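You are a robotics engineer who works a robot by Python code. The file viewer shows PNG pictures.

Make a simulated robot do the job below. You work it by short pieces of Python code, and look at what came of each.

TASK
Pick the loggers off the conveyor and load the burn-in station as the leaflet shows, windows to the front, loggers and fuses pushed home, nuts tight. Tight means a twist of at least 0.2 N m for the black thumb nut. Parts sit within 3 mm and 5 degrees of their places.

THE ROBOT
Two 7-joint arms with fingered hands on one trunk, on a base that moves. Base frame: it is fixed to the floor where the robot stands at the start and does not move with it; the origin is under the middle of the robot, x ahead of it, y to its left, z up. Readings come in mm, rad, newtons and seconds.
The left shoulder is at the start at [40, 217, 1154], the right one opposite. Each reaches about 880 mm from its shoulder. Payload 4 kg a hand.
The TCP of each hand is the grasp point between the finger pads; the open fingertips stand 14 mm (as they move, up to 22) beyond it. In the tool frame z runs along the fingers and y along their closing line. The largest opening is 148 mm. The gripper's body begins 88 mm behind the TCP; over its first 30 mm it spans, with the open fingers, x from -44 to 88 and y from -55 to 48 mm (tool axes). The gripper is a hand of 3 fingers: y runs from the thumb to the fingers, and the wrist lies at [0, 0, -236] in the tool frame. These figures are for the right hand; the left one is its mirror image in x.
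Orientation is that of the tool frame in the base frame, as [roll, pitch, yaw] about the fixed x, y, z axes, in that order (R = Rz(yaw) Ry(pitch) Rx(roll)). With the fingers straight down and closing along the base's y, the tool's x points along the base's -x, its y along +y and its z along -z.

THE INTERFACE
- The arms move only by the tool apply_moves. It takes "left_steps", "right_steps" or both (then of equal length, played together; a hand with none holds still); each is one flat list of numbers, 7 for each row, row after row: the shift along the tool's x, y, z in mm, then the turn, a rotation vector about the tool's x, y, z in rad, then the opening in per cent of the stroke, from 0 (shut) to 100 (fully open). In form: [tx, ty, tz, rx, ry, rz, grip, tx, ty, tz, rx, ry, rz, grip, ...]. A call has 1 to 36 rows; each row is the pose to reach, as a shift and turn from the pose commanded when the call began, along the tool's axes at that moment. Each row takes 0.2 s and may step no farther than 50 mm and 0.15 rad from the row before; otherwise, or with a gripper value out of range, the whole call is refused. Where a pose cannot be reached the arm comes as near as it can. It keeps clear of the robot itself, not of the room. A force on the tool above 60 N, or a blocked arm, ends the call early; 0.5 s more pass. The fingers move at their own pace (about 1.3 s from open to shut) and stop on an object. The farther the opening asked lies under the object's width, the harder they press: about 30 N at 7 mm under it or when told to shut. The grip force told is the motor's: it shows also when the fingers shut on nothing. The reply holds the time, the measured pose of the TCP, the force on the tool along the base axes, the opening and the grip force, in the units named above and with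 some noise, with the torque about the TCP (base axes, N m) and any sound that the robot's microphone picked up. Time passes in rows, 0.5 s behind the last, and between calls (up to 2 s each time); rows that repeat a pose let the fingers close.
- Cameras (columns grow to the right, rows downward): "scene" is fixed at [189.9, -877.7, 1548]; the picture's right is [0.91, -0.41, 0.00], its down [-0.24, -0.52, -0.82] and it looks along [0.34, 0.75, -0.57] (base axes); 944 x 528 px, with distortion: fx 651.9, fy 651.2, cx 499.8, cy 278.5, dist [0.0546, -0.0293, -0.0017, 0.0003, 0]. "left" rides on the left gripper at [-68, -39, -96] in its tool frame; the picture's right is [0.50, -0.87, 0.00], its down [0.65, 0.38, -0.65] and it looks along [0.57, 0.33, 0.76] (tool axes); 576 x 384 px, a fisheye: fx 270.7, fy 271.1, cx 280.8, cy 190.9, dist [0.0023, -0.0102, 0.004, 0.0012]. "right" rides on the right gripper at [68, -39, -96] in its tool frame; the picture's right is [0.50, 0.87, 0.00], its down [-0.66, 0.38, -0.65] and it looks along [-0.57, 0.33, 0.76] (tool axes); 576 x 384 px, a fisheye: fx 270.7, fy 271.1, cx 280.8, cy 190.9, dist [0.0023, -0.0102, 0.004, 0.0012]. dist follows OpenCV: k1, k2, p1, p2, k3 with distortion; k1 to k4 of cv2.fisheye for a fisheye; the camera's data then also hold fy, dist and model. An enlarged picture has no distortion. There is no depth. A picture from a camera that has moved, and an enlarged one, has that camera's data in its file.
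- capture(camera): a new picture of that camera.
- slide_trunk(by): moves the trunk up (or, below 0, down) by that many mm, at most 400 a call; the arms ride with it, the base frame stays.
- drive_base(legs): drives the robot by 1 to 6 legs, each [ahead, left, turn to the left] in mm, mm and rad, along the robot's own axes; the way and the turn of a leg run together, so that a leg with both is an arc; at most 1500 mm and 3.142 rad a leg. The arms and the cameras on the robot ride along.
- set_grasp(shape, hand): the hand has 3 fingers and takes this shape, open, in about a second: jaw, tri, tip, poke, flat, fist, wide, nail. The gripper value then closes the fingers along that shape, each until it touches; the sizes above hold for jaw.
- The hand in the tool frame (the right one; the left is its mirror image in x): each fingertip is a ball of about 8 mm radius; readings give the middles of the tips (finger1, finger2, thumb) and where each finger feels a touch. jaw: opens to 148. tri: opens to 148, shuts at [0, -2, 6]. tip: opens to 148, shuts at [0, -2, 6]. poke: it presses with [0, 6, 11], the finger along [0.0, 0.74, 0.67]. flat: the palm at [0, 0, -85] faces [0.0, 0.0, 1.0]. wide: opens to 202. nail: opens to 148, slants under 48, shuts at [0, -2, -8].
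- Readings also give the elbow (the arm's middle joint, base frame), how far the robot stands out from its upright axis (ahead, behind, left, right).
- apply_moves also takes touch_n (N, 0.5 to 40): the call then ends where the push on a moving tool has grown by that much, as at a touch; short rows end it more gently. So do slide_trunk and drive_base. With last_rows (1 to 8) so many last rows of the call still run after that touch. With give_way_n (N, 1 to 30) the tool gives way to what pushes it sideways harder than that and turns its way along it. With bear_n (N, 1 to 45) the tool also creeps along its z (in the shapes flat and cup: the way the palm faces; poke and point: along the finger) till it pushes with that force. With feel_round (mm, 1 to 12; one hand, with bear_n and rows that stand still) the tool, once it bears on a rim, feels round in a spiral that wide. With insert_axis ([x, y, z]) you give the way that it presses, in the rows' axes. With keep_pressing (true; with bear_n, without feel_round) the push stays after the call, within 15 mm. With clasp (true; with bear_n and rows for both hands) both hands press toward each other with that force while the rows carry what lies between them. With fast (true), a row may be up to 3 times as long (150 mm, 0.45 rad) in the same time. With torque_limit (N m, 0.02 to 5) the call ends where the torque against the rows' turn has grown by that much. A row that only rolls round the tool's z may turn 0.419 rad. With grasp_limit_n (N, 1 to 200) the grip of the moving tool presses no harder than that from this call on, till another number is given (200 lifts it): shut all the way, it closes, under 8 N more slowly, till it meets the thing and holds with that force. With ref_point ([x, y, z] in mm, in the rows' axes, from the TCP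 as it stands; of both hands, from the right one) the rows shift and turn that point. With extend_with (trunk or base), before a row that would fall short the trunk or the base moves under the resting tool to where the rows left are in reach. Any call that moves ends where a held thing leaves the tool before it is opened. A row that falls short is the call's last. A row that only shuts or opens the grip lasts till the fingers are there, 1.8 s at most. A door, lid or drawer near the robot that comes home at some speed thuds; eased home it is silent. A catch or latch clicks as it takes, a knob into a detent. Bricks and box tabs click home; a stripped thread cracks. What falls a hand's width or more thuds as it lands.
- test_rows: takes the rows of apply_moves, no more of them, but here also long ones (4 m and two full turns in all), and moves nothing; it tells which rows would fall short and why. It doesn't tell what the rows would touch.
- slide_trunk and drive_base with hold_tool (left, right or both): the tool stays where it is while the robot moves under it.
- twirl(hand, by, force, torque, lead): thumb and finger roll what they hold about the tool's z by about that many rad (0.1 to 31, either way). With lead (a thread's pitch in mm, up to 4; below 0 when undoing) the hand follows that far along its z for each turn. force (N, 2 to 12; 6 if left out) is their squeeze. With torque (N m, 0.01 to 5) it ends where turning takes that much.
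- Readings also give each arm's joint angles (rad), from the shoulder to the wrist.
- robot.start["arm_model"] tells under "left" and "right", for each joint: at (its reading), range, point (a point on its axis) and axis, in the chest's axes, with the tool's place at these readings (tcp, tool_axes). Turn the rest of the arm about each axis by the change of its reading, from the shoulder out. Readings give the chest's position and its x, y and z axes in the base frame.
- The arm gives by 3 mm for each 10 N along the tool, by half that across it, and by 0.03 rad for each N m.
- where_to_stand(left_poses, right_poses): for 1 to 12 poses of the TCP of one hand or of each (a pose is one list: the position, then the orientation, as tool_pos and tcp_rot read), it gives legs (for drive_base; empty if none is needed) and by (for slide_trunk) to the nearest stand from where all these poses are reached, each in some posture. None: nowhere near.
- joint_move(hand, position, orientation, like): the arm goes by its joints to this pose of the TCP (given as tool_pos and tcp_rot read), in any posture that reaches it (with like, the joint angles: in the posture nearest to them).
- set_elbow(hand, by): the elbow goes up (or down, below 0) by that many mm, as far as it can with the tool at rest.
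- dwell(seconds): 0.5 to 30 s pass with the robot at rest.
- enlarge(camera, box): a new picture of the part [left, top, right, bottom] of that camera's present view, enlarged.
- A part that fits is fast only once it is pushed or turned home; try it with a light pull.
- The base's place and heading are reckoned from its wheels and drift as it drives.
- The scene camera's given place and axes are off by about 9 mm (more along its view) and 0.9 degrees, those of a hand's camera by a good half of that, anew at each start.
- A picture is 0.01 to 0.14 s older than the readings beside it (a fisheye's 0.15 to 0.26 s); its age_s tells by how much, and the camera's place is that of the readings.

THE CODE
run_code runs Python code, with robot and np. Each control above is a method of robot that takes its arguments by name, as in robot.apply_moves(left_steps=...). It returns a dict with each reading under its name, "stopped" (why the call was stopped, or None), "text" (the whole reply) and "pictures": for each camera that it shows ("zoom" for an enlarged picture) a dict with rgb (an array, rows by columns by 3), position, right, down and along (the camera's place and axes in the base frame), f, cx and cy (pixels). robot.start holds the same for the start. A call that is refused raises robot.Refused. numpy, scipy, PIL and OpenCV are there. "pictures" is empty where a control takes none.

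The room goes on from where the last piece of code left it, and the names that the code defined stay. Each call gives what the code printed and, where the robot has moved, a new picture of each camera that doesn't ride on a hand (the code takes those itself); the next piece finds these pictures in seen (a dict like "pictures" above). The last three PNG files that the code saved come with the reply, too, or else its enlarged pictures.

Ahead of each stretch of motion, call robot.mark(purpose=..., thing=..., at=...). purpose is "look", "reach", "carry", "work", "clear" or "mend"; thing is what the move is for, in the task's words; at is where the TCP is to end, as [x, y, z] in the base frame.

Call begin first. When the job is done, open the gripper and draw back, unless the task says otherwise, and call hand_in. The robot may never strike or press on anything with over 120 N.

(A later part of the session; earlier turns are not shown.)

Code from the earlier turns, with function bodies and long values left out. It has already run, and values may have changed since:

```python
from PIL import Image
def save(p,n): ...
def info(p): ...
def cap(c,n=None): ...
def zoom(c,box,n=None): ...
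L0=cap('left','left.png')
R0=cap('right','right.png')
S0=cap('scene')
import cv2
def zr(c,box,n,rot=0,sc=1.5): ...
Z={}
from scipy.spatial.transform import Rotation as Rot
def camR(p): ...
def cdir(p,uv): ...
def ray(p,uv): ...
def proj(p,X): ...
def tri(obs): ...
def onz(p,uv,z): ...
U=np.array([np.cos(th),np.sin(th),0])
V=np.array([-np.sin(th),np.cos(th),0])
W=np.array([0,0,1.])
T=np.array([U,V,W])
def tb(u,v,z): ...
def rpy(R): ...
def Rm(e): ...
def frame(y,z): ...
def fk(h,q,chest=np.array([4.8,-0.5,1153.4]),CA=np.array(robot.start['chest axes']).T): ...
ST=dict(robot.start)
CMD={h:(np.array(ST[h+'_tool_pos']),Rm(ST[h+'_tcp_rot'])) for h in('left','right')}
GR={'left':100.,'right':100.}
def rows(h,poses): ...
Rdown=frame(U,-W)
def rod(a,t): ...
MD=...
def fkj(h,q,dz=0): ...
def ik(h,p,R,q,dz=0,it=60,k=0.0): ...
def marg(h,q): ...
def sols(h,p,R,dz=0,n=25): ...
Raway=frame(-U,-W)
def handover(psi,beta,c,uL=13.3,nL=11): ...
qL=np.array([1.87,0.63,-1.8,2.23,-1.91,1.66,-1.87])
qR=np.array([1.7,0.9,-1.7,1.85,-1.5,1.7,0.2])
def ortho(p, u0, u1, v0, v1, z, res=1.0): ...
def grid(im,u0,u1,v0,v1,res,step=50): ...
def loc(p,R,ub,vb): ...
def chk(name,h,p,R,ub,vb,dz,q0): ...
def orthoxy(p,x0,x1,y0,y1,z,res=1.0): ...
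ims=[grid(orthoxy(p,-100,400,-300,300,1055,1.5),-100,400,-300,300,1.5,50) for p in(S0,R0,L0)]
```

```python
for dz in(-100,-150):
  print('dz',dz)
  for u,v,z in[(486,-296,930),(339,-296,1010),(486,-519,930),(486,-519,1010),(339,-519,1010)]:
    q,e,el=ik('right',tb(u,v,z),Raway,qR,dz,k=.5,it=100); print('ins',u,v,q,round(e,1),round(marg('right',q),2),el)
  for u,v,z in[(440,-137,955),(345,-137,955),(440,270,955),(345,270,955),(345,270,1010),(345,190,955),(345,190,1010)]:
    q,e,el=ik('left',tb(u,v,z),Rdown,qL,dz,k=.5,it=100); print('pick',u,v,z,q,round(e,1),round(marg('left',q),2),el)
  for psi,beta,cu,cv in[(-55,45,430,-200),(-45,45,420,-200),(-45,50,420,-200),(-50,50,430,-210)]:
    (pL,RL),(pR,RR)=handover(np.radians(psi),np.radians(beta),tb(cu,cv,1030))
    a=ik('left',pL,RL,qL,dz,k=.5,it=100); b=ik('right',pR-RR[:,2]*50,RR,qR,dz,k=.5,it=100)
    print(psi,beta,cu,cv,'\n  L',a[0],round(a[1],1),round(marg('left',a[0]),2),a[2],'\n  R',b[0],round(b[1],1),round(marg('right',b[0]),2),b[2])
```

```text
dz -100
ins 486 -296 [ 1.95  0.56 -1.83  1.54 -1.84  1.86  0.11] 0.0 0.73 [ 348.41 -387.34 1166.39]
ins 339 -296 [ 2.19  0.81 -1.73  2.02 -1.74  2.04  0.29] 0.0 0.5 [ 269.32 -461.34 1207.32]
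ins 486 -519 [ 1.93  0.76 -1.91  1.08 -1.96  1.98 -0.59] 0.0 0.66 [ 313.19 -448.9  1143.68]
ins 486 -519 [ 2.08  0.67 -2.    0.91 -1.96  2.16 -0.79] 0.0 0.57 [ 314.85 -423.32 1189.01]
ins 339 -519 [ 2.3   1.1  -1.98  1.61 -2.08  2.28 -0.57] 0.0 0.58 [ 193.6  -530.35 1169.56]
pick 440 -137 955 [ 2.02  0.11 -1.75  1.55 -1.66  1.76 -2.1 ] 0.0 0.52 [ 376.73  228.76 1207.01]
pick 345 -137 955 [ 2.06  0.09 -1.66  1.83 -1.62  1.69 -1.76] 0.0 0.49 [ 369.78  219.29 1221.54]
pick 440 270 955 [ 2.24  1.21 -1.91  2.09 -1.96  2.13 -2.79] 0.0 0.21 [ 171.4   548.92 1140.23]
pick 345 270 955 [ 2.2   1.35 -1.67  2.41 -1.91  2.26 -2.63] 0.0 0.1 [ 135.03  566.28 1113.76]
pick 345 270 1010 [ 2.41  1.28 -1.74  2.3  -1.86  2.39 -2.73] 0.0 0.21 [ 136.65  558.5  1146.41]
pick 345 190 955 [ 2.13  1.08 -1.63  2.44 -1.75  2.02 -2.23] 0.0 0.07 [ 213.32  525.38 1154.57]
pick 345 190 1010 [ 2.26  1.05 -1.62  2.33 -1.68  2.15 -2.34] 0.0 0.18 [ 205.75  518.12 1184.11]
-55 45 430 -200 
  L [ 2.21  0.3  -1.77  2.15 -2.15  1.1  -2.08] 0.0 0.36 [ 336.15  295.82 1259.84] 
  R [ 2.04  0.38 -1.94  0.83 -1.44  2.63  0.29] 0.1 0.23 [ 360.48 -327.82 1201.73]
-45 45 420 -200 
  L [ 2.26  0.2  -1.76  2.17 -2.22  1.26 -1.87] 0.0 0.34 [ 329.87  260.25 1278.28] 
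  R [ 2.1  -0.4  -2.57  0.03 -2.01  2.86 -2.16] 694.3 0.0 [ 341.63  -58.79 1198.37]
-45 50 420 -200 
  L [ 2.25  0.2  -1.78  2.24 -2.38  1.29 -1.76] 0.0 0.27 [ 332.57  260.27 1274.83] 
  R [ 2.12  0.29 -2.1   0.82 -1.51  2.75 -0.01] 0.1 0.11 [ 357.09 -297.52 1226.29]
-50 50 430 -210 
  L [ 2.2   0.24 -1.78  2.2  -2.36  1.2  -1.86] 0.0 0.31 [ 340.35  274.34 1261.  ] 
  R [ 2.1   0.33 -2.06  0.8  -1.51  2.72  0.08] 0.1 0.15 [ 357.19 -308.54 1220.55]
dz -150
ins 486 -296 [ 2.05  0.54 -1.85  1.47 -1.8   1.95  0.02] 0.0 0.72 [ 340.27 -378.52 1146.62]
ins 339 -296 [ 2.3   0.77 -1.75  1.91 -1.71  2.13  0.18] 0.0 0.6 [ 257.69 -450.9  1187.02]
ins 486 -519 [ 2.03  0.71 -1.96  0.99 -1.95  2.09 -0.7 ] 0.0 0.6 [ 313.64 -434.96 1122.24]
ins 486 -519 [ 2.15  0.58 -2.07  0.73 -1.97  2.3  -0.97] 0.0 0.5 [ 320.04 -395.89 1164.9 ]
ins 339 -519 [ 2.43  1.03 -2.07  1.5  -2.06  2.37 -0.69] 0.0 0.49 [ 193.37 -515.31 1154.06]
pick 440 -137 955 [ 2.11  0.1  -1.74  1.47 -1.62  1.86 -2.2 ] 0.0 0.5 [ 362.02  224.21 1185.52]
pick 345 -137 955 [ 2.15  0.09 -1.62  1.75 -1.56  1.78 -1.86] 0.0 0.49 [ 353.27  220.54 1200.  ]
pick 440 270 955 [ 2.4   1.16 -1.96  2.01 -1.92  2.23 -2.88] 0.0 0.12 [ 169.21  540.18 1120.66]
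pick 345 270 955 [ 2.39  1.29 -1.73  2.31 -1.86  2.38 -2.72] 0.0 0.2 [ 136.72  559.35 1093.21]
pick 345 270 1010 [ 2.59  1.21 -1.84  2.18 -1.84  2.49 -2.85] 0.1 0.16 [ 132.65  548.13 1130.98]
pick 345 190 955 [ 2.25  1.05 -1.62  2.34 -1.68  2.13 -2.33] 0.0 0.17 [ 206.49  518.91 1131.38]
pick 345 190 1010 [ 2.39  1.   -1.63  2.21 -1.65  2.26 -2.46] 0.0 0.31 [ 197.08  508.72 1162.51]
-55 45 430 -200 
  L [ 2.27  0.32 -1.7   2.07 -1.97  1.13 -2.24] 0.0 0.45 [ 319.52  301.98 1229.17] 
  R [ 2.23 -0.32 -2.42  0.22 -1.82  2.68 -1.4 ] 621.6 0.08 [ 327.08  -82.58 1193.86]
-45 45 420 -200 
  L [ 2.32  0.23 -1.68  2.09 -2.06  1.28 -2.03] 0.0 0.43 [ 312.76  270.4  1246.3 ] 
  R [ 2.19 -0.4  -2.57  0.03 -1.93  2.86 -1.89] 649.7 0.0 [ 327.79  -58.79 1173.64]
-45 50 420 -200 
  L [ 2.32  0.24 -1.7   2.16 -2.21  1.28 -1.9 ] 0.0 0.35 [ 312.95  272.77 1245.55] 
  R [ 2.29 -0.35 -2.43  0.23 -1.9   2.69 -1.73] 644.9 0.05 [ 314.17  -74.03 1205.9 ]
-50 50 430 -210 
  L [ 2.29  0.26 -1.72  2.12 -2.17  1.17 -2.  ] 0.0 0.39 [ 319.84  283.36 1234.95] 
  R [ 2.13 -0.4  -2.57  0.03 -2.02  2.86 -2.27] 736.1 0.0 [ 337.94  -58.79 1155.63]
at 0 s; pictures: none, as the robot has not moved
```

```python
for ub,vb,dz in[(-10,-100,-70)]:
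  print(ub,vb,dz)
  for u,v,z in[(486,-296,930),(339,-296,930),(339,-450,1000),(486,-519,1000),(339,-519,990),(325,-583,960)]:
    chk('R%d %d'%(u,v),'right',tb(u,v,z),Raway,ub,vb,dz,qR)
  for u,v,z in[(440,-137,955),(345,-137,955),(345,-57,1000),(345,110,955),(345,110,1000),(440,270,955),(440,270,1000),(345,270,1000)]:
    chk('L%d %d'%(u,v),'left',tb(u,v,z),Rdown,ub,vb,dz,qL)
  for psi,beta,cu,cv in[(-55,45,430,-200),(-45,45,420,-200),(-45,45,420,-220),(-50,42,420,-210)]:
    (pL,RL),(pR,RR)=handover(np.radians(psi),np.radians(beta),tb(cu,cv,1030))
    chk('HL%d'%psi,'left',pL,RL,ub,vb,dz,qL); chk('HR','right',pR-RR[:,2]*50,RR,ub,vb,dz,qR)
# joint-space path of the right arm's posture change
q0=np.array(ST['right_joint angles'])
pp,RR_=loc(tb(440,-380,1130),Raway,-10,-100); q1,e,el=ik('right',pp,RR_,qR,-70,k=.5,it=100); print(q1)
for s in np.linspace(0,1,11):
    t,R,J,P=fkj('right',q0+(q1-q0)*s,-70); print(t,R[:,2],P[3])
```

```text
-10 -100 -70
   R486 -296 [ 1.92  0.68 -1.81  1.77 -1.88  1.81  0.48] 0.0 0.75 [ 332.65 -422.4  1177.9 ]
   R339 -296 [ 1.94  0.84 -1.7   2.34 -1.87  1.82  0.9 ] 0.0 0.17 [ 293.31 -469.69 1174.68]
   R339 -450 [ 2.19  1.23 -1.75  2.15 -1.98  2.25  0.14] 0.0 0.36 [ 169.28 -551.56 1163.81]
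   R486 -519 [ 2.12  1.01 -1.93  1.49 -2.02  2.12 -0.28] 0.0 0.64 [ 236.28 -510.59 1188.32]
   R339 -519 [ 2.19  1.37 -1.78  2.05 -2.17  2.38 -0.19] 0.0 0.46 [ 130.82 -568.8  1135.99]
   R325 -583 [ 1.91  1.52 -1.53  1.98 -2.35  2.45 -0.46] 0.0 0.41 [  91.03 -579.76 1099.73]
   L440 -137 [ 1.98  0.12 -1.77  1.62 -1.69  1.7  -2.23] 0.0 0.53 [ 383.08  232.48 1222.23]
   L345 -137 [ 2.01  0.14 -1.69  1.96 -1.67  1.63 -1.88] 0.0 0.54 [ 376.84  237.93 1235.77]
   L345 -57 [ 2.09  0.37 -1.64  2.07 -1.62  1.75 -2.03] 0.0 0.44 [ 350.43  321.75 1254.84]
   L345 110 [ 2.05  0.87 -1.75  2.3  -1.8   1.83 -2.34] 0.0 0.22 [ 275.39  477.81 1195.48]
   L345 110 [ 2.14  0.86 -1.72  2.23 -1.72  1.92 -2.42] 0.0 0.28 [ 265.88  474.36 1219.73]
   L440 270 [ 2.17  1.07 -2.04  1.82 -1.9   1.91 -3.  ] 20.0 0.0 [ 216.95  523.96 1182.79]
   L440 270 [ 2.28  1.03 -2.07  1.77 -1.87  2.   -3.  ] 43.4 0.0 [ 213.57  516.37 1208.22]
   L345 270 [ 2.35  1.25 -1.97  2.1  -1.95  2.18 -3.  ] 18.9 0.0 [ 153.9   553.99 1174.27]
   HL-55 [ 2.14  0.38 -1.8   2.22 -2.14  0.92 -2.21] 0.0 0.29 [ 344.57  323.28 1263.94]
   HR [ 1.92  0.66 -1.61  1.3  -1.28  2.11  1.06] 0.0 0.75 [ 333.51 -417.2  1186.02]
   HL-45 [ 2.15  0.3  -1.76  2.29 -2.29  1.15 -1.97] 0.0 0.23 [ 346.69  294.81 1274.62]
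   HR [ 1.96  0.57 -1.71  1.2  -1.31  2.27  0.77] 0.0 0.59 [ 345.44 -389.33 1201.18]
   HL-45 [ 2.16  0.23 -1.76  2.24 -2.29  1.14 -1.94] 0.0 0.27 [ 348.23  272.8  1279.82]
   HR [ 1.98  0.6  -1.75  1.19 -1.33  2.32  0.71] 0.0 0.55 [ 339.09 -398.71 1203.04]
   HL-50 [ 2.17  0.29 -1.77  2.21 -2.13  1.03 -2.13] 0.0 0.3 [ 344.01  293.77 1279.16]
   HR [ 1.92  0.65 -1.66  1.25 -1.28  2.22  0.88] 0.0 0.65 [ 336.27 -413.66 1185.09]
[ 2.4   0.77 -1.93  1.58 -1.81  2.28 -0.04]
[ 366.17 -266.53 1137.  ] [ 0.  0. -1.] [ 125.34 -410.   1382.93]
[ 343.91 -355.14 1158.54] [ 0.12  0.11 -0.99] [  52.33 -466.62 1350.08]
[ 318.08 -420.57 1146.69] [ 0.21  0.24 -0.95] [   2.84 -513.98 1292.27]
[ 306.74 -455.6  1111.64] [ 0.25  0.39 -0.88] [ -14.79 -549.9  1222.49]
[ 316.8  -459.04 1070.7 ] [ 0.24  0.53 -0.81] [   1.07 -572.89 1156.16]
[ 343.89 -435.68 1039.54] [ 0.18  0.63 -0.76] [  45.   -582.21 1107.76]
[ 377.54 -394.99 1026.29] [ 0.08  0.66 -0.75] [ 105.79 -577.96 1087.75]
[ 408.01 -348.92 1031.21] [-0.02  0.61 -0.79] [ 169.   -560.96 1100.48]
[ 430.5  -309.17 1050.8 ] [-0.08  0.48 -0.87] [ 220.06 -532.62 1143.57]
[ 444.61 -284.73 1083.06] [-0.07  0.26 -0.96] [ 247.15 -494.78 1208.82]
[ 450.   -280.   1129.99] [ 0.  0. -1.] [ 243.28 -449.43 1284.11]
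at 0 s; pictures: none, as the robot has not moved
```

```python
def best(h,p,R,q0,dz):
    q,e,el=ik(h,p,R,q0,dz,k=.5,it=80); rg=MD[h][5]
    if e>2: 
        q,e,el=ik(h,p,R,q0,dz,k=0,it=80)
        if e>2: return -1,q
    bm,bq=marg(h,q),q
    for sg in(1,-1):
        qq=q.copy(); n0=None
        for _ in range(14):
            J=fkj(h,qq,dz)[2]; n=np.linalg.svd(J)[2][-1]
            n=n*sg*np.sign(n[2]) if n0 is None else n*np.sign(n@n0); n0=n
            qq,e,el=ik(h,p,R,qq+0.1*n,dz,it=6)
            if e>2: break
            if marg(h,qq)>bm+1e-3: bm,bq=marg(h,qq),qq
    return bm,bq
def locs(p,R,ub,vb,hd):
    Q=rod(W,-hd); return Q@(T@p-np.array([ub,vb,0])),Q@T@R
for ub,vb,hd,dz in[(0,0,-12.6,-110),(-10,0,0,-70),(-10,-60,0,-70),(-10,-60,0,0)]:
    print(ub,vb,hd,dz); hd=np.radians(hd)
    print(' R',[round(best('right',*locs(tb(u,v,z),Raway,ub,vb,hd),qR,dz)[0],2) for u,v,z in[(486,-296,930),(339,-296,930),(339,-450,1000),(486,-519,1000),(339,-519,990)]])
    print(' L',[round(best('left',*locs(tb(u,v,z),Rdown,ub,vb,hd),qL,dz)[0],2) for u,v,z in[(437,-137,955),(341,110,955),(341,190,955),(437,270,1000),(341,270,955),(341,270,1000)]])
    for psi,beta,cu,cv in[(-65,48,400,-200),(-55,45,410,-200),(-45,45,410,-200)]:
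        (pL,RL),(pR,RR)=handover(np.radians(psi),np.radians(beta),tb(cu,cv,1030))
        print(' H',psi,round(best('left',*locs(pL,RL,ub,vb,hd),qL,dz)[0],2),round(best('right',*locs(pR-RR[:,2]*50,RR,ub,vb,hd),qR,dz)[0],2))
```

```text
0 0 -12.6 -110
 R [np.float64(0.84), np.float64(0.38), np.float64(0.63), np.float64(0.63), np.float64(0.6)]
 L [np.float64(0.52), np.float64(0.13), np.float64(0.08), np.float64(0.17), np.float64(0.11), np.float64(0.2)]
 H -65 0.29 0.68
 H -55 0.33 0.4
 H -45 0.33 -1
-10 0 0 -70
 R [np.float64(0.77), np.float64(0.21), np.float64(0.47), np.float64(0.64), np.float64(0.38)]
 L [np.float64(0.26), np.float64(0.27), np.float64(0.21), np.float64(0.2), np.float64(0.22), np.float64(0.29)]
 H -65 0.43 0.78
 H -55 0.46 0.61
 H -45 0.42 0.44
-10 -60 0 -70
 R [np.float64(0.75), np.float64(0.17), np.float64(0.42), np.float64(0.68), np.float64(0.49)]
 L [np.float64(0.43), np.float64(0.22), np.float64(0.21), np.float64(0.03), np.float64(0.25), np.float64(0.17)]
 H -65 0.29 0.92
 H -55 0.31 0.76
 H -45 0.29 0.6
-10 -60 0 0
 R [np.float64(0.71), np.float64(0.13), np.float64(0.34), np.float64(0.75), np.float64(0.48)]
 L [np.float64(0.44), np.float64(0.16), np.float64(0.15), np.float64(0.16), np.float64(0.22), np.float64(0.25)]
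 H -65 0.24 0.83
 H -55 0.25 0.88
 H -45 0.23 0.73
at 0 s; pictures: none, as the robot has not moved
```

```python
for ub,vb,hd,dz in[(-40,-20,0,0)]:
    print(' R',[round(float(best('right',*locs(tb(u,v,z),Raway,ub,vb,hd),qR,dz)[0]),2) for u,v,z in[(486,-296,930),(339,-296,930),(339,-450,1000),(486,-519,1000),(339,-519,990)]])
    print(' L',[round(float(best('left',*locs(tb(u,v,z),Rdown,ub,vb,hd),qL,dz)[0]),2) for u,v,z in[(437,-137,955),(341,110,1000),(341,190,1000),(437,270,1000),(341,270,955),(341,270,1000)]])
    for psi,beta,cu,cv in[(-55,45,400,-200),(-45,45,400,-200),(-45,45,390,-220)]:
        (pL,RL),(pR,RR)=handover(np.radians(psi),np.radians(beta),tb(cu,cv,1040))
        a=best('left',*locs(pL,RL,ub,vb,hd),qL,dz); b=best('right',*locs(pR-RR[:,2]*50,RR,ub,vb,hd),qR,dz); print(' H',psi,a,b)
for tgt in[(430,-380,1090),(440,-340,1100)]:
  pp,RR_=loc(tb(*tgt),Raway,-40,-20); q1,e,el=ik('right',pp,RR_,qR,0,k=.5,it=100); print(q1)
  for s in np.linspace(0,1,11):
    t,R,J,P=fkj('right',q0+(q1-q0)*s,0); print(t+[-40,-20,0],R[:,2],P[3])
```

```text
R [0.81, 0.26, 0.52, 0.74, 0.65]
 L [0.31, 0.33, 0.28, 0.21, 0.28, 0.31]
 H -55 (np.float64(0.412406632469557), array([ 2.  ,  0.12, -1.84,  2.1 , -2.39,  0.98, -2.02])) (np.float64(0.742540448667242), array([ 1.93,  0.8 , -1.82,  1.31, -1.27,  2.12,  0.81]))
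 H -45 (np.float64(0.3960685357960836), array([ 2.09,  0.02, -1.89,  2.12, -2.46,  1.09, -1.76])) (np.float64(0.5777215752703215), array([ 1.97,  0.68, -1.96,  1.18, -1.31,  2.28,  0.49]))
 H -45 (np.float64(0.3808927123124385), array([ 2.02, -0.02, -1.81,  2.09, -2.48,  1.2 , -1.84])) (np.float64(0.5574740252062811), array([ 1.99,  0.73, -1.98,  1.21, -1.33,  2.3 ,  0.46]))
[ 2.18  0.98 -1.9   1.67 -1.97  2.14 -0.08]
[ 326.17 -286.53 1207.  ] [ 0.  0. -1.] [ 125.34 -410.   1452.93]
[ 307.93 -376.08 1223.6 ] [ 0.11  0.07 -0.99] [  58.   -460.74 1425.23]
[ 282.92 -446.35 1210.42] [ 0.19  0.16 -0.97] [   8.61 -504.43 1376.18]
[ 267.08 -490.26 1173.44] [ 0.23  0.27 -0.93] [ -16.   -539.39 1314.78]
[ 268.98 -505.75 1125.74] [ 0.24  0.38 -0.89] [ -13.27 -564.41 1252.1 ]
[ 288.39 -495.93 1081.26] [ 0.2   0.47 -0.86] [  14.64 -578.81 1199.29]
[ 318.88 -468.3  1049.76] [ 0.13  0.52 -0.84] [  61.26 -582.49 1165.59]
[ 352.49 -433.11 1035.1 ] [ 0.05  0.5  -0.86] [ 117.11 -575.88 1156.76]
[ 383.56 -401.14 1037.06] [-0.01  0.4  -0.91] [ 171.41 -559.85 1174.27]
[ 409.77 -381.56 1054.86] [-0.03  0.23 -0.97] [ 213.94 -535.6  1215.31]
[ 430. -380. 1090.] [ 0.  0. -1.] [ 236.56 -504.48 1273.51]
[ 2.17  0.89 -1.89  1.66 -1.91  2.11  0.01]
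[ 326.17 -286.53 1207.  ] [ 0.  0. -1.] [ 125.34 -410.   1452.93]
[ 308.42 -375.29 1222.88] [ 0.12  0.08 -0.99] [  58.2 -463.2 1423. ]
[ 285.1  -443.72 1208.23] [ 0.19  0.19 -0.96] [  10.25 -508.46 1371.17]
[ 272.28 -484.43 1170.13] [ 0.24  0.31 -0.92] [ -11.39 -543.93 1307.2 ]
[ 277.89 -495.35 1122.63] [ 0.24  0.43 -0.87] [  -4.33 -568.26 1243.02]
[ 300.6  -479.9  1080.02] [ 0.19  0.52 -0.83] [  28.65 -580.74 1190.48]
[ 332.97 -446.14 1051.62] [ 0.12  0.56 -0.82] [  80.2  -581.33 1159.12]
[ 366.62 -404.97 1040.31] [ 0.03  0.54 -0.84] [ 139.84 -570.57 1154.54]
[ 396.32 -367.83 1044.87] [-0.03  0.43 -0.9 ] [ 195.99 -549.53 1177.58]
[ 420.78 -344.27 1064.12] [-0.05  0.25 -0.97] [ 237.97 -519.61 1224.47]
[ 440. -340. 1100.] [ 0.  0. -1.] [ 257.7  -482.42 1287.77]
at 0 s; pictures: none, as the robot has not moved
```

```python
LOG=[]
def upd(r,show=True):
    global ST
    ST=dict(ST); ST.update({k:v for k,v in r.items() if k!='pictures'}); LOG.append({k:v for k,v in r.items() if k!='pictures'})
    if show: print(r['text'])
    return r
def meas(h,s=None):
    s=s or ST
    return np.array(s[h+'_tool_pos'],float),Rm(s[h+'_tcp_rot'])
t=tb(-40,-20,0)
robot.mark(purpose='reach',thing='loggers on the conveyor',at=[461.,158.,1190.])
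r=upd(robot.drive_base(legs=[[float(t[0]+3.1),float(t[1]-1.8),0.22]]))
r=robot.capture(camera='left'); print({k:v for k,v in r.items() if k!='pictures'})
```

```text
time_s: 1.7
left_tool_pos: [465.1, 152.6, 1190.1]
left_tcp_rot: [3.141, -0.001, -2.922]
left_ft_force: [0.2, 0.3, -0.7]
left_ft_torque: [0.0, -0.02, -0.01]
left_opening: 148.1
left_gripper_force: 0.0
left_shape: jaw
left_fingertips: [[-70.8, 41.5, 6.0], [70.8, 41.0, 6.5], [0.9, -81.8, 6.0]]
left_joint angles: [2.197, 0.244, -1.785, 1.185, -1.759, 2.185, -1.408]
left_elbow: [239.4, 309.7, 1361.6]
right_tool_pos: [385.2, -213.8, 1207.2]
right_tcp_rot: [3.139, 0.0, -2.926]
right_ft_force: [0.3, 0.1, 0.5]
right_ft_torque: [-0.01, 0.02, 0.0]
right_opening: 148.0
right_gripper_force: 0.1
right_shape: jaw
right_fingertips: [[71.1, 41.4, 6.7], [-71.1, 40.5, 6.3], [-0.6, -82.0, 5.5]]
right_joint angles: [-0.178, 2.543, 0.522, 1.873, -1.145, 1.735, 1.641]
right_elbow: [178.4, -408.5, 1454.9]
trunk travel left (down, up): [-325.0, 181.0]
robot x, y, heading: [-28.2, -31.8, 0.216]
stands out: [617.0, 276.0, 350.0, 491.0]
chest position: [-25.5, -34.4, 1153.3]
chest axes: [[0.9762, 0.217, -0.0031], [-0.217, 0.9762, 0.0011], [0.0033, -0.0004, 1.0]]
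{'stopped': None, 'text': 'taken', 'taken': ''}
at 2 s; pictures: scene
```

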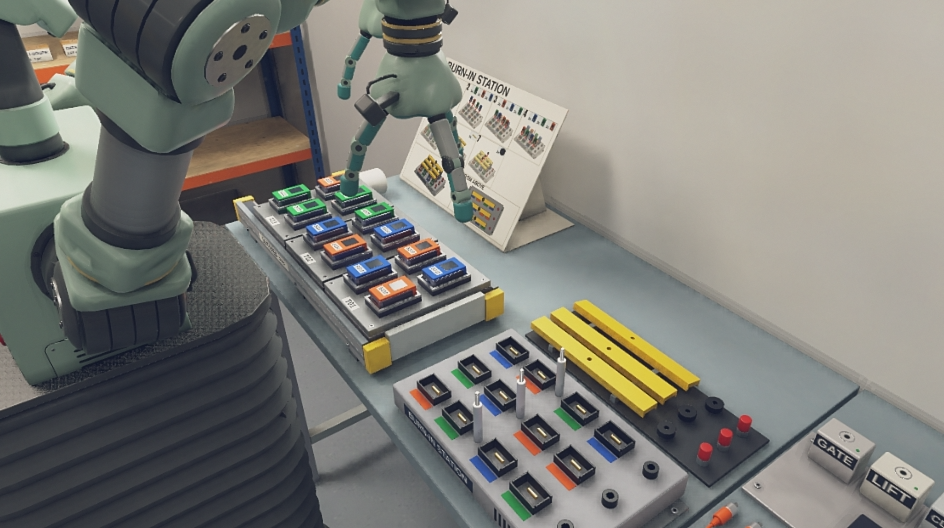

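```python
LOGG={'F0':(461,-137),'F1':(461,-58),'F2':(462,28),'F3':(464,108),'F4':(465,197),'F5':(465,272),'N0':(365,-136),'N1':(365,-57),'N2':(366,31),'N3':(368,108),'N4':(368,197),'N5':(369,270)}
COL={'F0':'b','F1':'o','F2':'b','F3':'g','F4':'g','F5':'o','N0':'o','N1':'b','N2':'o','N3':'b','N4':'g','N5':'g'}
SOCK={(i,j):(328+72.5*i,v) for i in range(3) for j,v in enumerate([-296,-364,-451,-519])}
def look(c,X,half,full=None):
    full=full or cap(c); X=np.array(X,float)
    P=np.array([X+half*np.array([a,b,d]) for a in(-1,1) for b in(-1,1) for d in(-.4,.4)]); px=proj(full,P)
    H,Wd=full['rgb'].shape[:2]; c0=proj(full,X)[0]
    if not(5<c0[0]<Wd-5 and 5<c0[1]<H-5): return None
    if (X-np.array(full['position']))@np.array(full['along'])<0.45*np.linalg.norm(X-np.array(full['position'])): return None
    l,t_=np.maximum(px.min(0),0); r_,b=np.minimum(px.max(0),[Wd,H])
    return zoom(c,[l,t_,np.ceil(r_),np.ceil(b)])
VIEWS=[]
def gather(c,logs=(),socks=()):
    f=cap(c); v={'cam':c,'full':f,'z':{}}
    for k in logs:
        z=look(c,tb(*LOGG[k],954),40,f)
        if z: v['z'][k]=z
    for k in socks:
        z=look(c,tb(SOCK[k][0]-8,SOCK[k][1],875),36,f)
        if z: v['z'][k]=z
    VIEWS.append(v); print(len(VIEWS)-1,c,list(v['z'])); return v
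vl=gather('left',LOGG,SOCK); vr=gather('right',LOGG,SOCK); vs=gather('scene',LOGG,SOCK)
def sheet(ims,n,cols=6):
    h=max(i.shape[0] for i in ims); w=max(i.shape[1] for i in ims); rws=(len(ims)+cols-1)//cols; S=np.zeros((h*rws,w*cols,3),np.uint8)
    for k,i in enumerate(ims): S[k//cols*h:k//cols*h+i.shape[0],k%cols*w:k%cols*w+i.shape[1]]=i
    Image.fromarray(S).save(n)
ims=[]
for v in(vl,vr,vs):
    for k in['F0','F1','F2','N0','N1','N2']:
        if k in v['z']: u0,v0=LOGG[k]; ims.append(ortho(v['z'][k],u0-55,u0+45,v0-35,v0+35,954,0.4))
sheet(ims,'z1.png')
zoom('scene',[395,50,580,255],'z2.png')
```

```text
0 left ['F0', 'F1', 'F2', 'F3', 'F4', 'F5', 'N0', 'N1', 'N2', 'N3', 'N4', 'N5', (0, 0), (0, 1), (1, 0), (1, 1)]
1 right ['F0', 'F1', 'F2', 'F3', 'F4', 'F5', 'N0', 'N1', 'N2', 'N3', 'N4', 'N5', (0, 0), (0, 1), (1, 0), (1, 1), (1, 2), (1, 3), (2, 0), (2, 1), (2, 2), (2, 3)]
2 scene ['F0', 'F1', 'F2', 'F3', 'F4', 'F5', 'N0', 'N1', 'N2', 'N3', 'N4', 'N5', (0, 0), (0, 1), (0, 2), (0, 3), (1, 0), (1, 1), (1, 2), (1, 3), (2, 0), (2, 1), (2, 2), (2, 3)]
at 2 s; pictures: z1.png, z2.png
```

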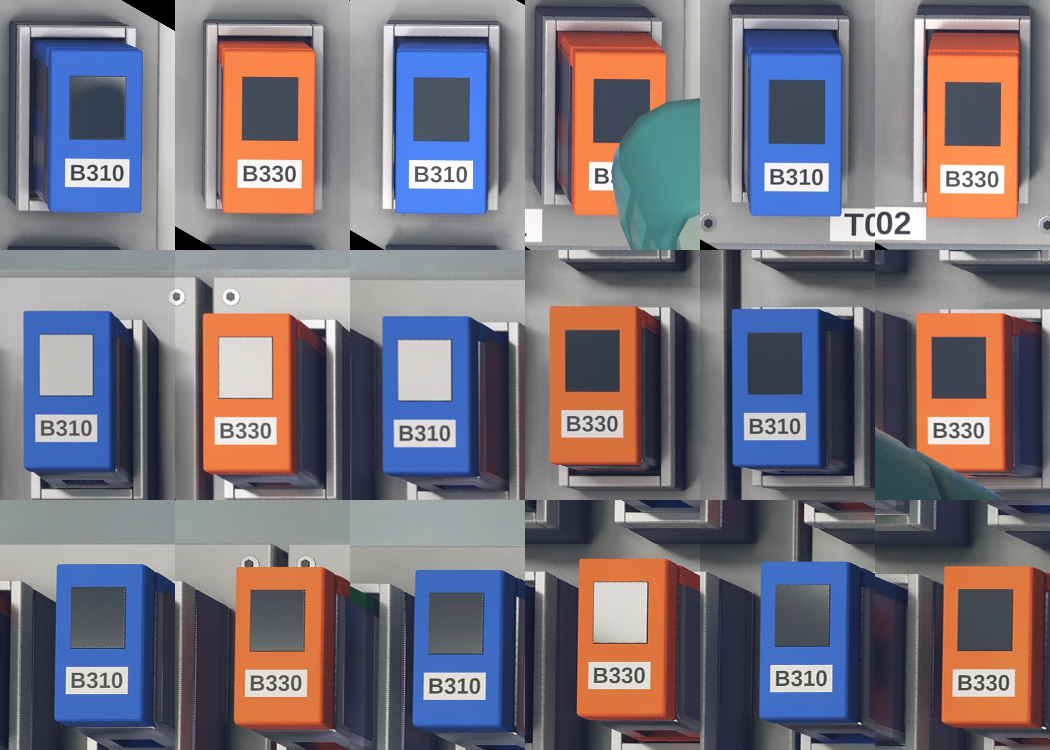

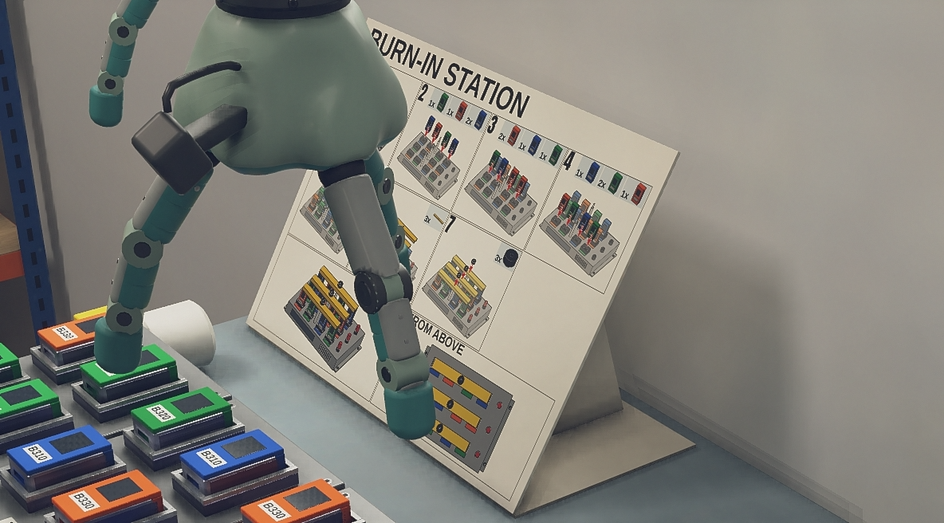

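```python
UB,VB=-34.5,-24.9
pt=tb(440,-340,1120)
q1,e,el=ik('right',*loc(pt,Raway,UB,VB),qR,0,k=.5,it=100); print(q1,e)
robot.mark(purpose='reach',thing='logger, at the place where it is passed to the right hand',at=pt.tolist())
try:
    r=upd(robot.joint_move(hand='right',position=pt.tolist(),orientation=rpy(Raway),like=q1.tolist()))
except robot.Refused as e: print('refused',e)
```

```text
[ 2.22  0.87 -1.9   1.65 -1.89  2.14 -0.  ] 0.010246276806840308
time_s: 8.2
left_tool_pos: [465.6, 152.7, 1189.4]
left_tcp_rot: [3.141, -0.002, -2.922]
left_ft_force: [-0.1, 0.8, -0.1]
left_ft_torque: [0.02, 0.01, 0.0]
left_opening: 148.1
left_gripper_force: 0.1
left_shape: jaw
left_fingertips: [[-70.8, 41.5, 6.0], [70.8, 41.0, 6.5], [0.9, -81.8, 6.0]]
left_joint angles: [2.203, 0.244, -1.789, 1.189, -1.752, 2.182, -1.407]
left_elbow: [238.0, 310.4, 1363.9]
right_tool_pos: [503.6, -236.1, 1119.4]
right_tcp_rot: [3.139, 0.003, -1.353]
right_ft_force: [0.3, 0.5, 0.0]
right_ft_torque: [0.02, 0.01, 0.04]
right_opening: 148.0
right_gripper_force: 0.0
right_shape: jaw
right_fingertips: [[71.1, 41.4, 6.7], [-71.1, 40.5, 6.3], [-0.6, -82.0, 5.5]]
right_joint angles: [2.203, 0.873, -1.864, 1.642, -1.915, 2.164, -0.005]
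right_elbow: [319.7, -445.7, 1300.1]
trunk travel left (down, up): [-325.0, 181.0]
robot x, y, heading: [-28.2, -31.9, 0.216]
stands out: [618.0, 276.0, 350.0, 555.0]
chest position: [-24.2, -32.2, 1153.1]
chest axes: [[0.9762, 0.217, -0.0046], [-0.217, 0.9762, 0.0012], [0.0047, -0.0001, 1.0]]
at 8 s; pictures: scene
```

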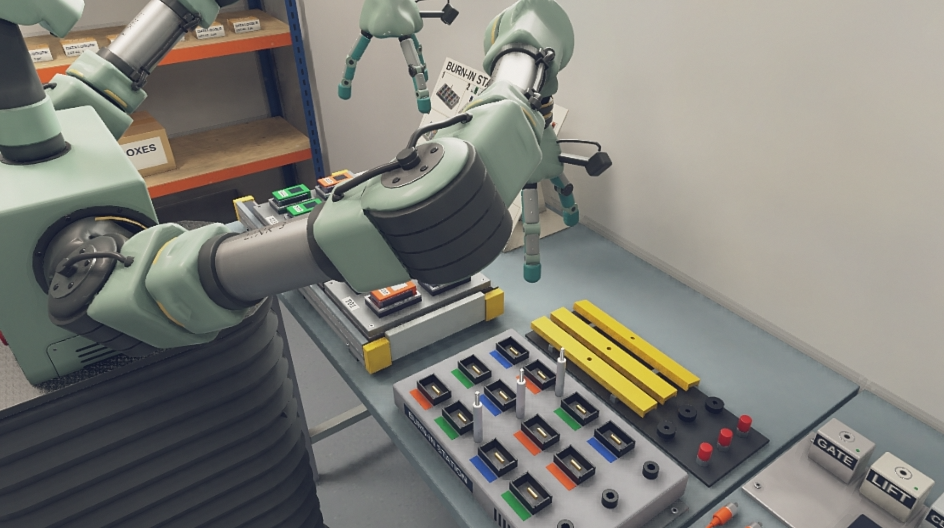

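```python
v=gather('right',LOGG,SOCK); save(v['full'],'z1.png')
CMD['left']=meas('left'); CMD['right']=(pt.copy(),Raway.copy())
def handover(psi,beta,c,uL=10,nL=11):
    hd=np.cos(psi)*U+np.sin(psi)*V
    lu=np.cos(beta)*hd+np.sin(beta)*W; ln=-np.sin(beta)*hd+np.cos(beta)*W
    RL=frame(lu,-ln); pL=c+lu*(uL-32)+ln*nL
    RR=frame(ln,-lu); pR=c+lu*(54+6-32)+ln*(11)
    return (pL,RL),(pR,RR)
for psi,beta in [(-50,45)]:
    c=tb(400,-205,1040)
    (pL,RL),(pR,RR)=handover(np.radians(psi),np.radians(beta),c)
    for lv,(su,sv) in[((437,-137),(486,-296)),((437,270),(486,-519)),((341,190),(339,-296))]:
        Lp=[(tb(*lv,1020),Rdown,35),(tb(*lv,955),Rdown,35),(tb(*lv,1020),Rdown,35),(pL,RL,35),(pL,RL,35),(pL-RL[:,2]*60,RL,35),(tb(440,-50,1020),Rdown,35),(tb(440,-50,1020),Rdown,35)]
        Rp=[(pR-RR[:,2]*100,RR,35),(pR-RR[:,2]*100,RR,35),(pR-RR[:,2]*100,RR,35),(pR-RR[:,2]*60,RR,35),(pR,RR,35),(pR,RR,35),(tb(su,sv,1020),Raway,35),(tb(su,sv,930),Raway,35)]
        try: print(psi,beta,robot.test_rows(left_steps=rows('left',Lp),right_steps=rows('right',Rp))['text'])
        except Exception as e: print(psi,beta,e)
```

```text
3 right ['F0', 'F1', 'F2', 'F3', 'F4', 'F5', 'N0', 'N1', 'N2', 'N3', 'N4', 'N5', (0, 0), (0, 1), (0, 2), (1, 0), (1, 1), (1, 2), (2, 0), (2, 1)]
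-50 45 every row is in reach
left fingertips at the last pose, as now bent (base frame): [[495.0, -12.0, 1016.0], [464.0, 127.0, 1016.0], [359.0, 31.0, 1016.0]]
right fingertips at the last pose, as now bent (base frame): [[514.0, -261.0, 924.0], [483.0, -123.0, 924.0], [619.0, -165.0, 924.0]]
-50 45 every row is in reach
left fingertips at the last pose, as now bent (base frame): [[495.0, -12.0, 1016.0], [464.0, 127.0, 1016.0], [359.0, 31.0, 1016.0]]
right fingertips at the last pose, as now bent (base frame): [[563.0, -479.0, 924.0], [532.0, -340.0, 924.0], [668.0, -383.0, 924.0]]
-50 45 every row is in reach
left fingertips at the last pose, as now bent (base frame): [[495.0, -12.0, 1016.0], [464.0, 127.0, 1016.0], [359.0, 31.0, 1016.0]]
right fingertips at the last pose, as now bent (base frame): [[371.0, -293.0, 924.0], [340.0, -155.0, 924.0], [475.0, -197.0, 924.0]]
at 8 s; pictures: scene, z1.png
```

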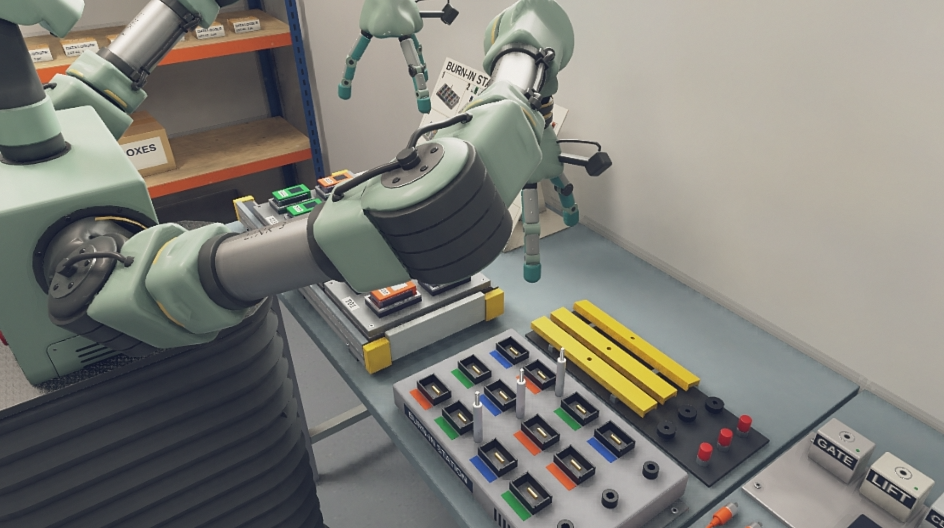

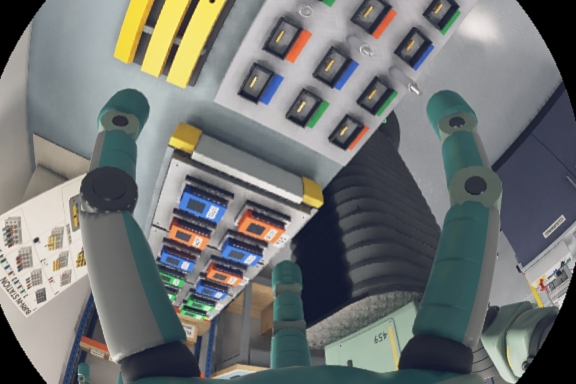

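```python
from scipy.interpolate import BSpline
def sst(x): x=np.clip(x,0,1); return x*x*(3-2*x)
def gp(r): return float(np.clip((r-8)*2/148*100,0,100))   # finger radius -> per cent
class Path:
    def __init__(s,h,pts,R1=None,g1=None,rr=(0,1),gr=(0,0.7),start=None):
        s.h=h; s.p0,s.R0=start or meas(h); s.g0=GR[h]; s.g1=s.g0 if g1 is None else g1; s.R1=s.R0 if R1 is None else R1; s.rr=rr; s.gr=gr
        C=np.array([s.p0]+[np.array(p,float) for p in pts]); k=min(2,len(C)-1)
        kn=np.r_[[0]*k,np.linspace(0,1,len(C)-k+1),[1]*k]; s.P=BSpline(kn,C,k)(np.linspace(0,1,400))
        s.rv=Rot.from_matrix(s.R0.T@s.R1).as_rotvec()
        d=np.r_[0,np.cumsum(np.linalg.norm(np.diff(s.P,axis=0),axis=1)+1e-9)]; s.len=d[-1]; s.d=d/d[-1]
    def __call__(s,x):
        p=np.array([np.interp(x,s.d,s.P[:,i]) for i in range(3)])
        a=np.clip((x-s.rr[0])/(s.rr[1]-s.rr[0]),0,1)
        if s.rr!=(0,1): a=0.5*a+0.5*sst(a)
        b=np.clip((x-s.gr[0])/(s.gr[1]-s.gr[0]),0,1)
        return p,s.R0@Rot.from_rotvec(s.rv*a).as_matrix(),s.g0+(s.g1-s.g0)*b
def prof(N,ra=0.25):
    t=(np.arange(N)+0.5)/N; v=np.minimum(1,np.minimum(t/ra,(1-t)/(ra*1.2))+0.12); return np.cumsum(v)/v.sum()
def plan(paths,step=42,rstep=0.135,nmin=1):
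    for N in range(nmin,37):
        xs=prof(N); ok=True; out={}
        for P in paths:
            po=[P(0)]+[P(min(x,1.0)) for x in xs]
            for a,b in zip(po,po[1:]):
                if np.linalg.norm(a[0]-b[0])>step or Rot.from_matrix(a[1].T@b[1]).magnitude()>rstep: ok=False
            out[P.h]=po[1:]
        if ok: return out
    raise Exception('too long')
def brief(r):
    s='t=%.1f stopped=%s'%(r['time_s'],r['stopped'])
    for h in('left','right'):
        p,R=meas(h,r); s+='\n %s uvz=%s F=%s Tq=%s open=%.1f gf=%.1f q=%s'%(h[0].upper(),np.round(T@p,1),np.round(T@np.array(r[h+'_ft_force']),1),T@np.array(r[h+'_ft_torque']),r[h+'_opening'],r[h+'_gripper_force'],np.array(r[h+'_joint angles']))
    known=('time_s','left_tool','right_tool','left_tcp','right_tcp','left_ft','right_ft','left_open','right_open','left_gripper','right_gripper','left_shape','right_shape','left_joint','right_joint','left_elbow','right_elbow','trunk travel','robot x','stands out','chest','left_fingertips','right_fingertips')
    for l in r['text'].split('\n'):
        if not l.startswith(known): s+='\n  >> '+l
    print(s)
def send(po,test=False,**kw):
    args={}
    for h in po: CMD[h]=meas(h); args[h+'_steps']=rows(h,po[h])
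    if test:
        t=robot.test_rows(**args)['text']; return t.split('\n')[0] if t.startswith('every') else t
    r=upd(robot.apply_moves(**args,**kw),False)
    for h in po: GR[h]=po[h][-1][2]
    brief(r); return r
def go(paths,step=42,rstep=0.135,nmin=1,check=False,**kw):
    po=plan(paths,step,rstep,nmin)
    if check:
        t=send(po,test=True)
        if not t.startswith('every'): raise Exception(t)
    return send(po,**kw)
p1=tb(437,-137,1040)
robot.mark(purpose='reach',thing='blue logger',at=p1.tolist())
r=go([Path('left',[tb(450,-110,1130),p1],Rdown,gp(36),rr=(0,0.9)),Path('right',[meas('right')[0]],None,gp(33))],check=True)
print(r['left_fingertips'],r['right_fingertips'])
v=gather('left',LOGG,SOCK); save(v['full'],'z1.png'); save(cap('right'),'z2.png')
```

```text
t=13.6 stopped=None
 L uvz=[ 436.6 -134.5 1041.2] F=[0.6 0.3 0.4] Tq=[0.02 0.01 0.01] open=55.8 gf=0.0 q=[ 1.96 -0.08 -1.72  1.31 -1.72  1.82 -2.37]
 R uvz=[ 439.8 -340.1 1120.6] F=[-0.  -1.1  0. ] Tq=[-0.04  0.02 -0.02] open=50.6 gf=0.1 q=[ 2.2   0.87 -1.86  1.64 -1.91  2.16 -0.  ]
  >> left joints allow a turn about the tool's z of: [0.524, -5.76]
  >> right joints allow a turn about the tool's z of: [3.316, -2.967]
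[[-30.4, 17.4, 4.7], [30.4, 18.5, 5.1], [1.0, -35.3, 6.2]] [[28.4, 15.8, 5.8], [-29.6, 15.6, 6.6], [-0.4, -33.2, 6.1]]
4 left ['F0', 'F1', 'F2', 'F3', 'F4', 'F5', 'N0', 'N1', 'N2', 'N3', 'N4', 'N5']
at 14 s; pictures: scene, z1.png, z2.png
```

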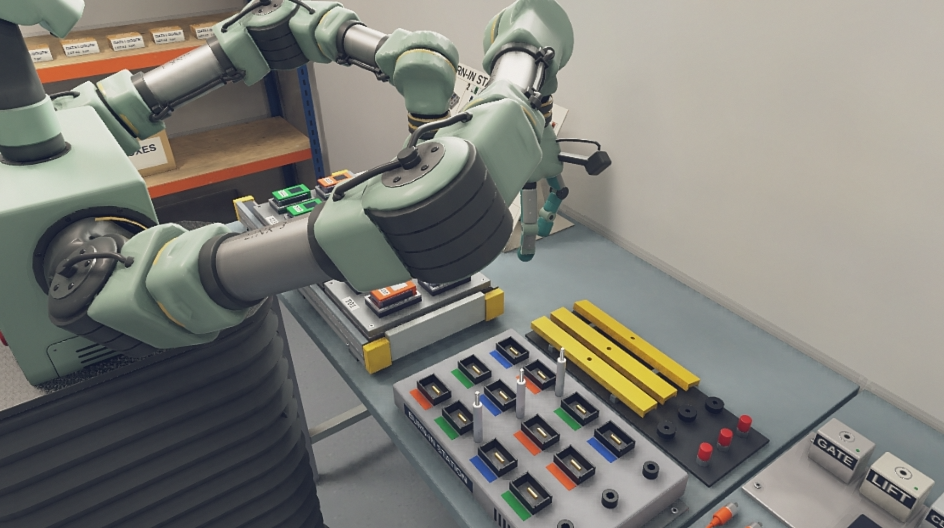

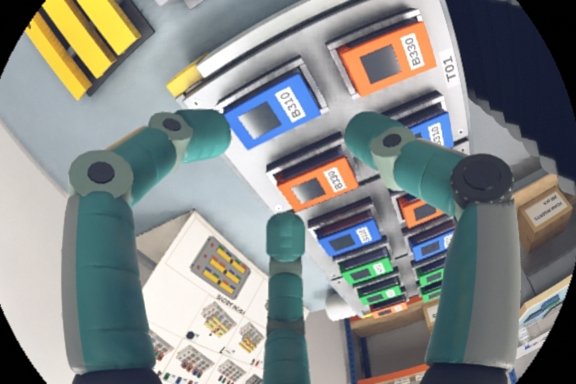

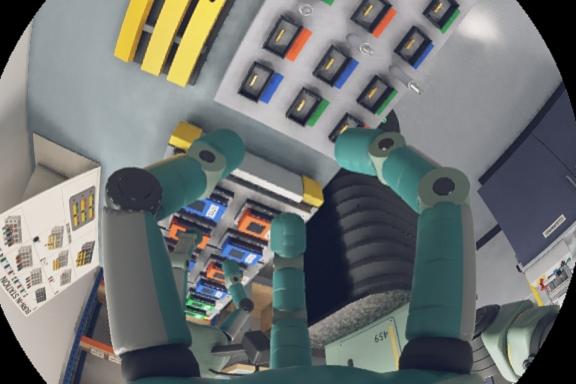

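```python
def totool(h,X,s=None): p,R=meas(h,s); return (np.array(X)-p)@R
def fingerpt(h,pic,uv,ang,off):
    p,R=meas(h); o,d=ray(pic,uv); o=R.T@(o-p); d=R.T@d
    e=np.array([np.cos(ang),np.sin(ang),0]); n=np.array([-e[1],e[0],0]); n*=np.sign(n@o)
    t=(off-n@o)/(n@d); X=o+t*d; return round(X@e,1),round(X[2],1)
f=VIEWS[4]['full']
print('L finger',fingerpt('left',f,(98,173),np.radians(150),9),fingerpt('left',f,(172,124),np.radians(150),8),fingerpt('left',f,(212,135),np.radians(150),0))
print('L thumb',fingerpt('left',f,(483,174),np.radians(-90),9),fingerpt('left',f,(390,141),np.radians(-90),8),fingerpt('left',f,(365,133),np.radians(-90),0))
p,R=meas('left'); print(proj(f,np.array(ST['left_fingertips'])@R.T+p))
zoom('left',[130,80,290,200],'z1.png')
zoom('scene',[480,170,620,280],'z2.png')
ims=[]
for vi in(1,2,3):
    v=VIEWS[vi]
    for k in[(0,0),(1,0),(2,0),(1,1),(2,1),(1,2)]:
        if k in v['z']: u0,v0=SOCK[k]; ims.append(ortho(v['z'][k],u0-45,u0+35,v0-35,v0+35,871,0.4))
sheet(ims,'z3.png')
```

```text
L finger (np.float64(64.6), np.float64(-44.9)) (np.float64(53.8), np.float64(-5.7)) (np.float64(37.0), np.float64(11.7))
L thumb (np.float64(69.2), np.float64(-48.0)) (np.float64(49.9), np.float64(-15.5)) (np.float64(43.5), np.float64(8.4))
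[[212.87 144.35]
 [279.74 225.56]
 [350.59 144.44]]
at 14 s; pictures: z1.png, z2.png, z3.png
```

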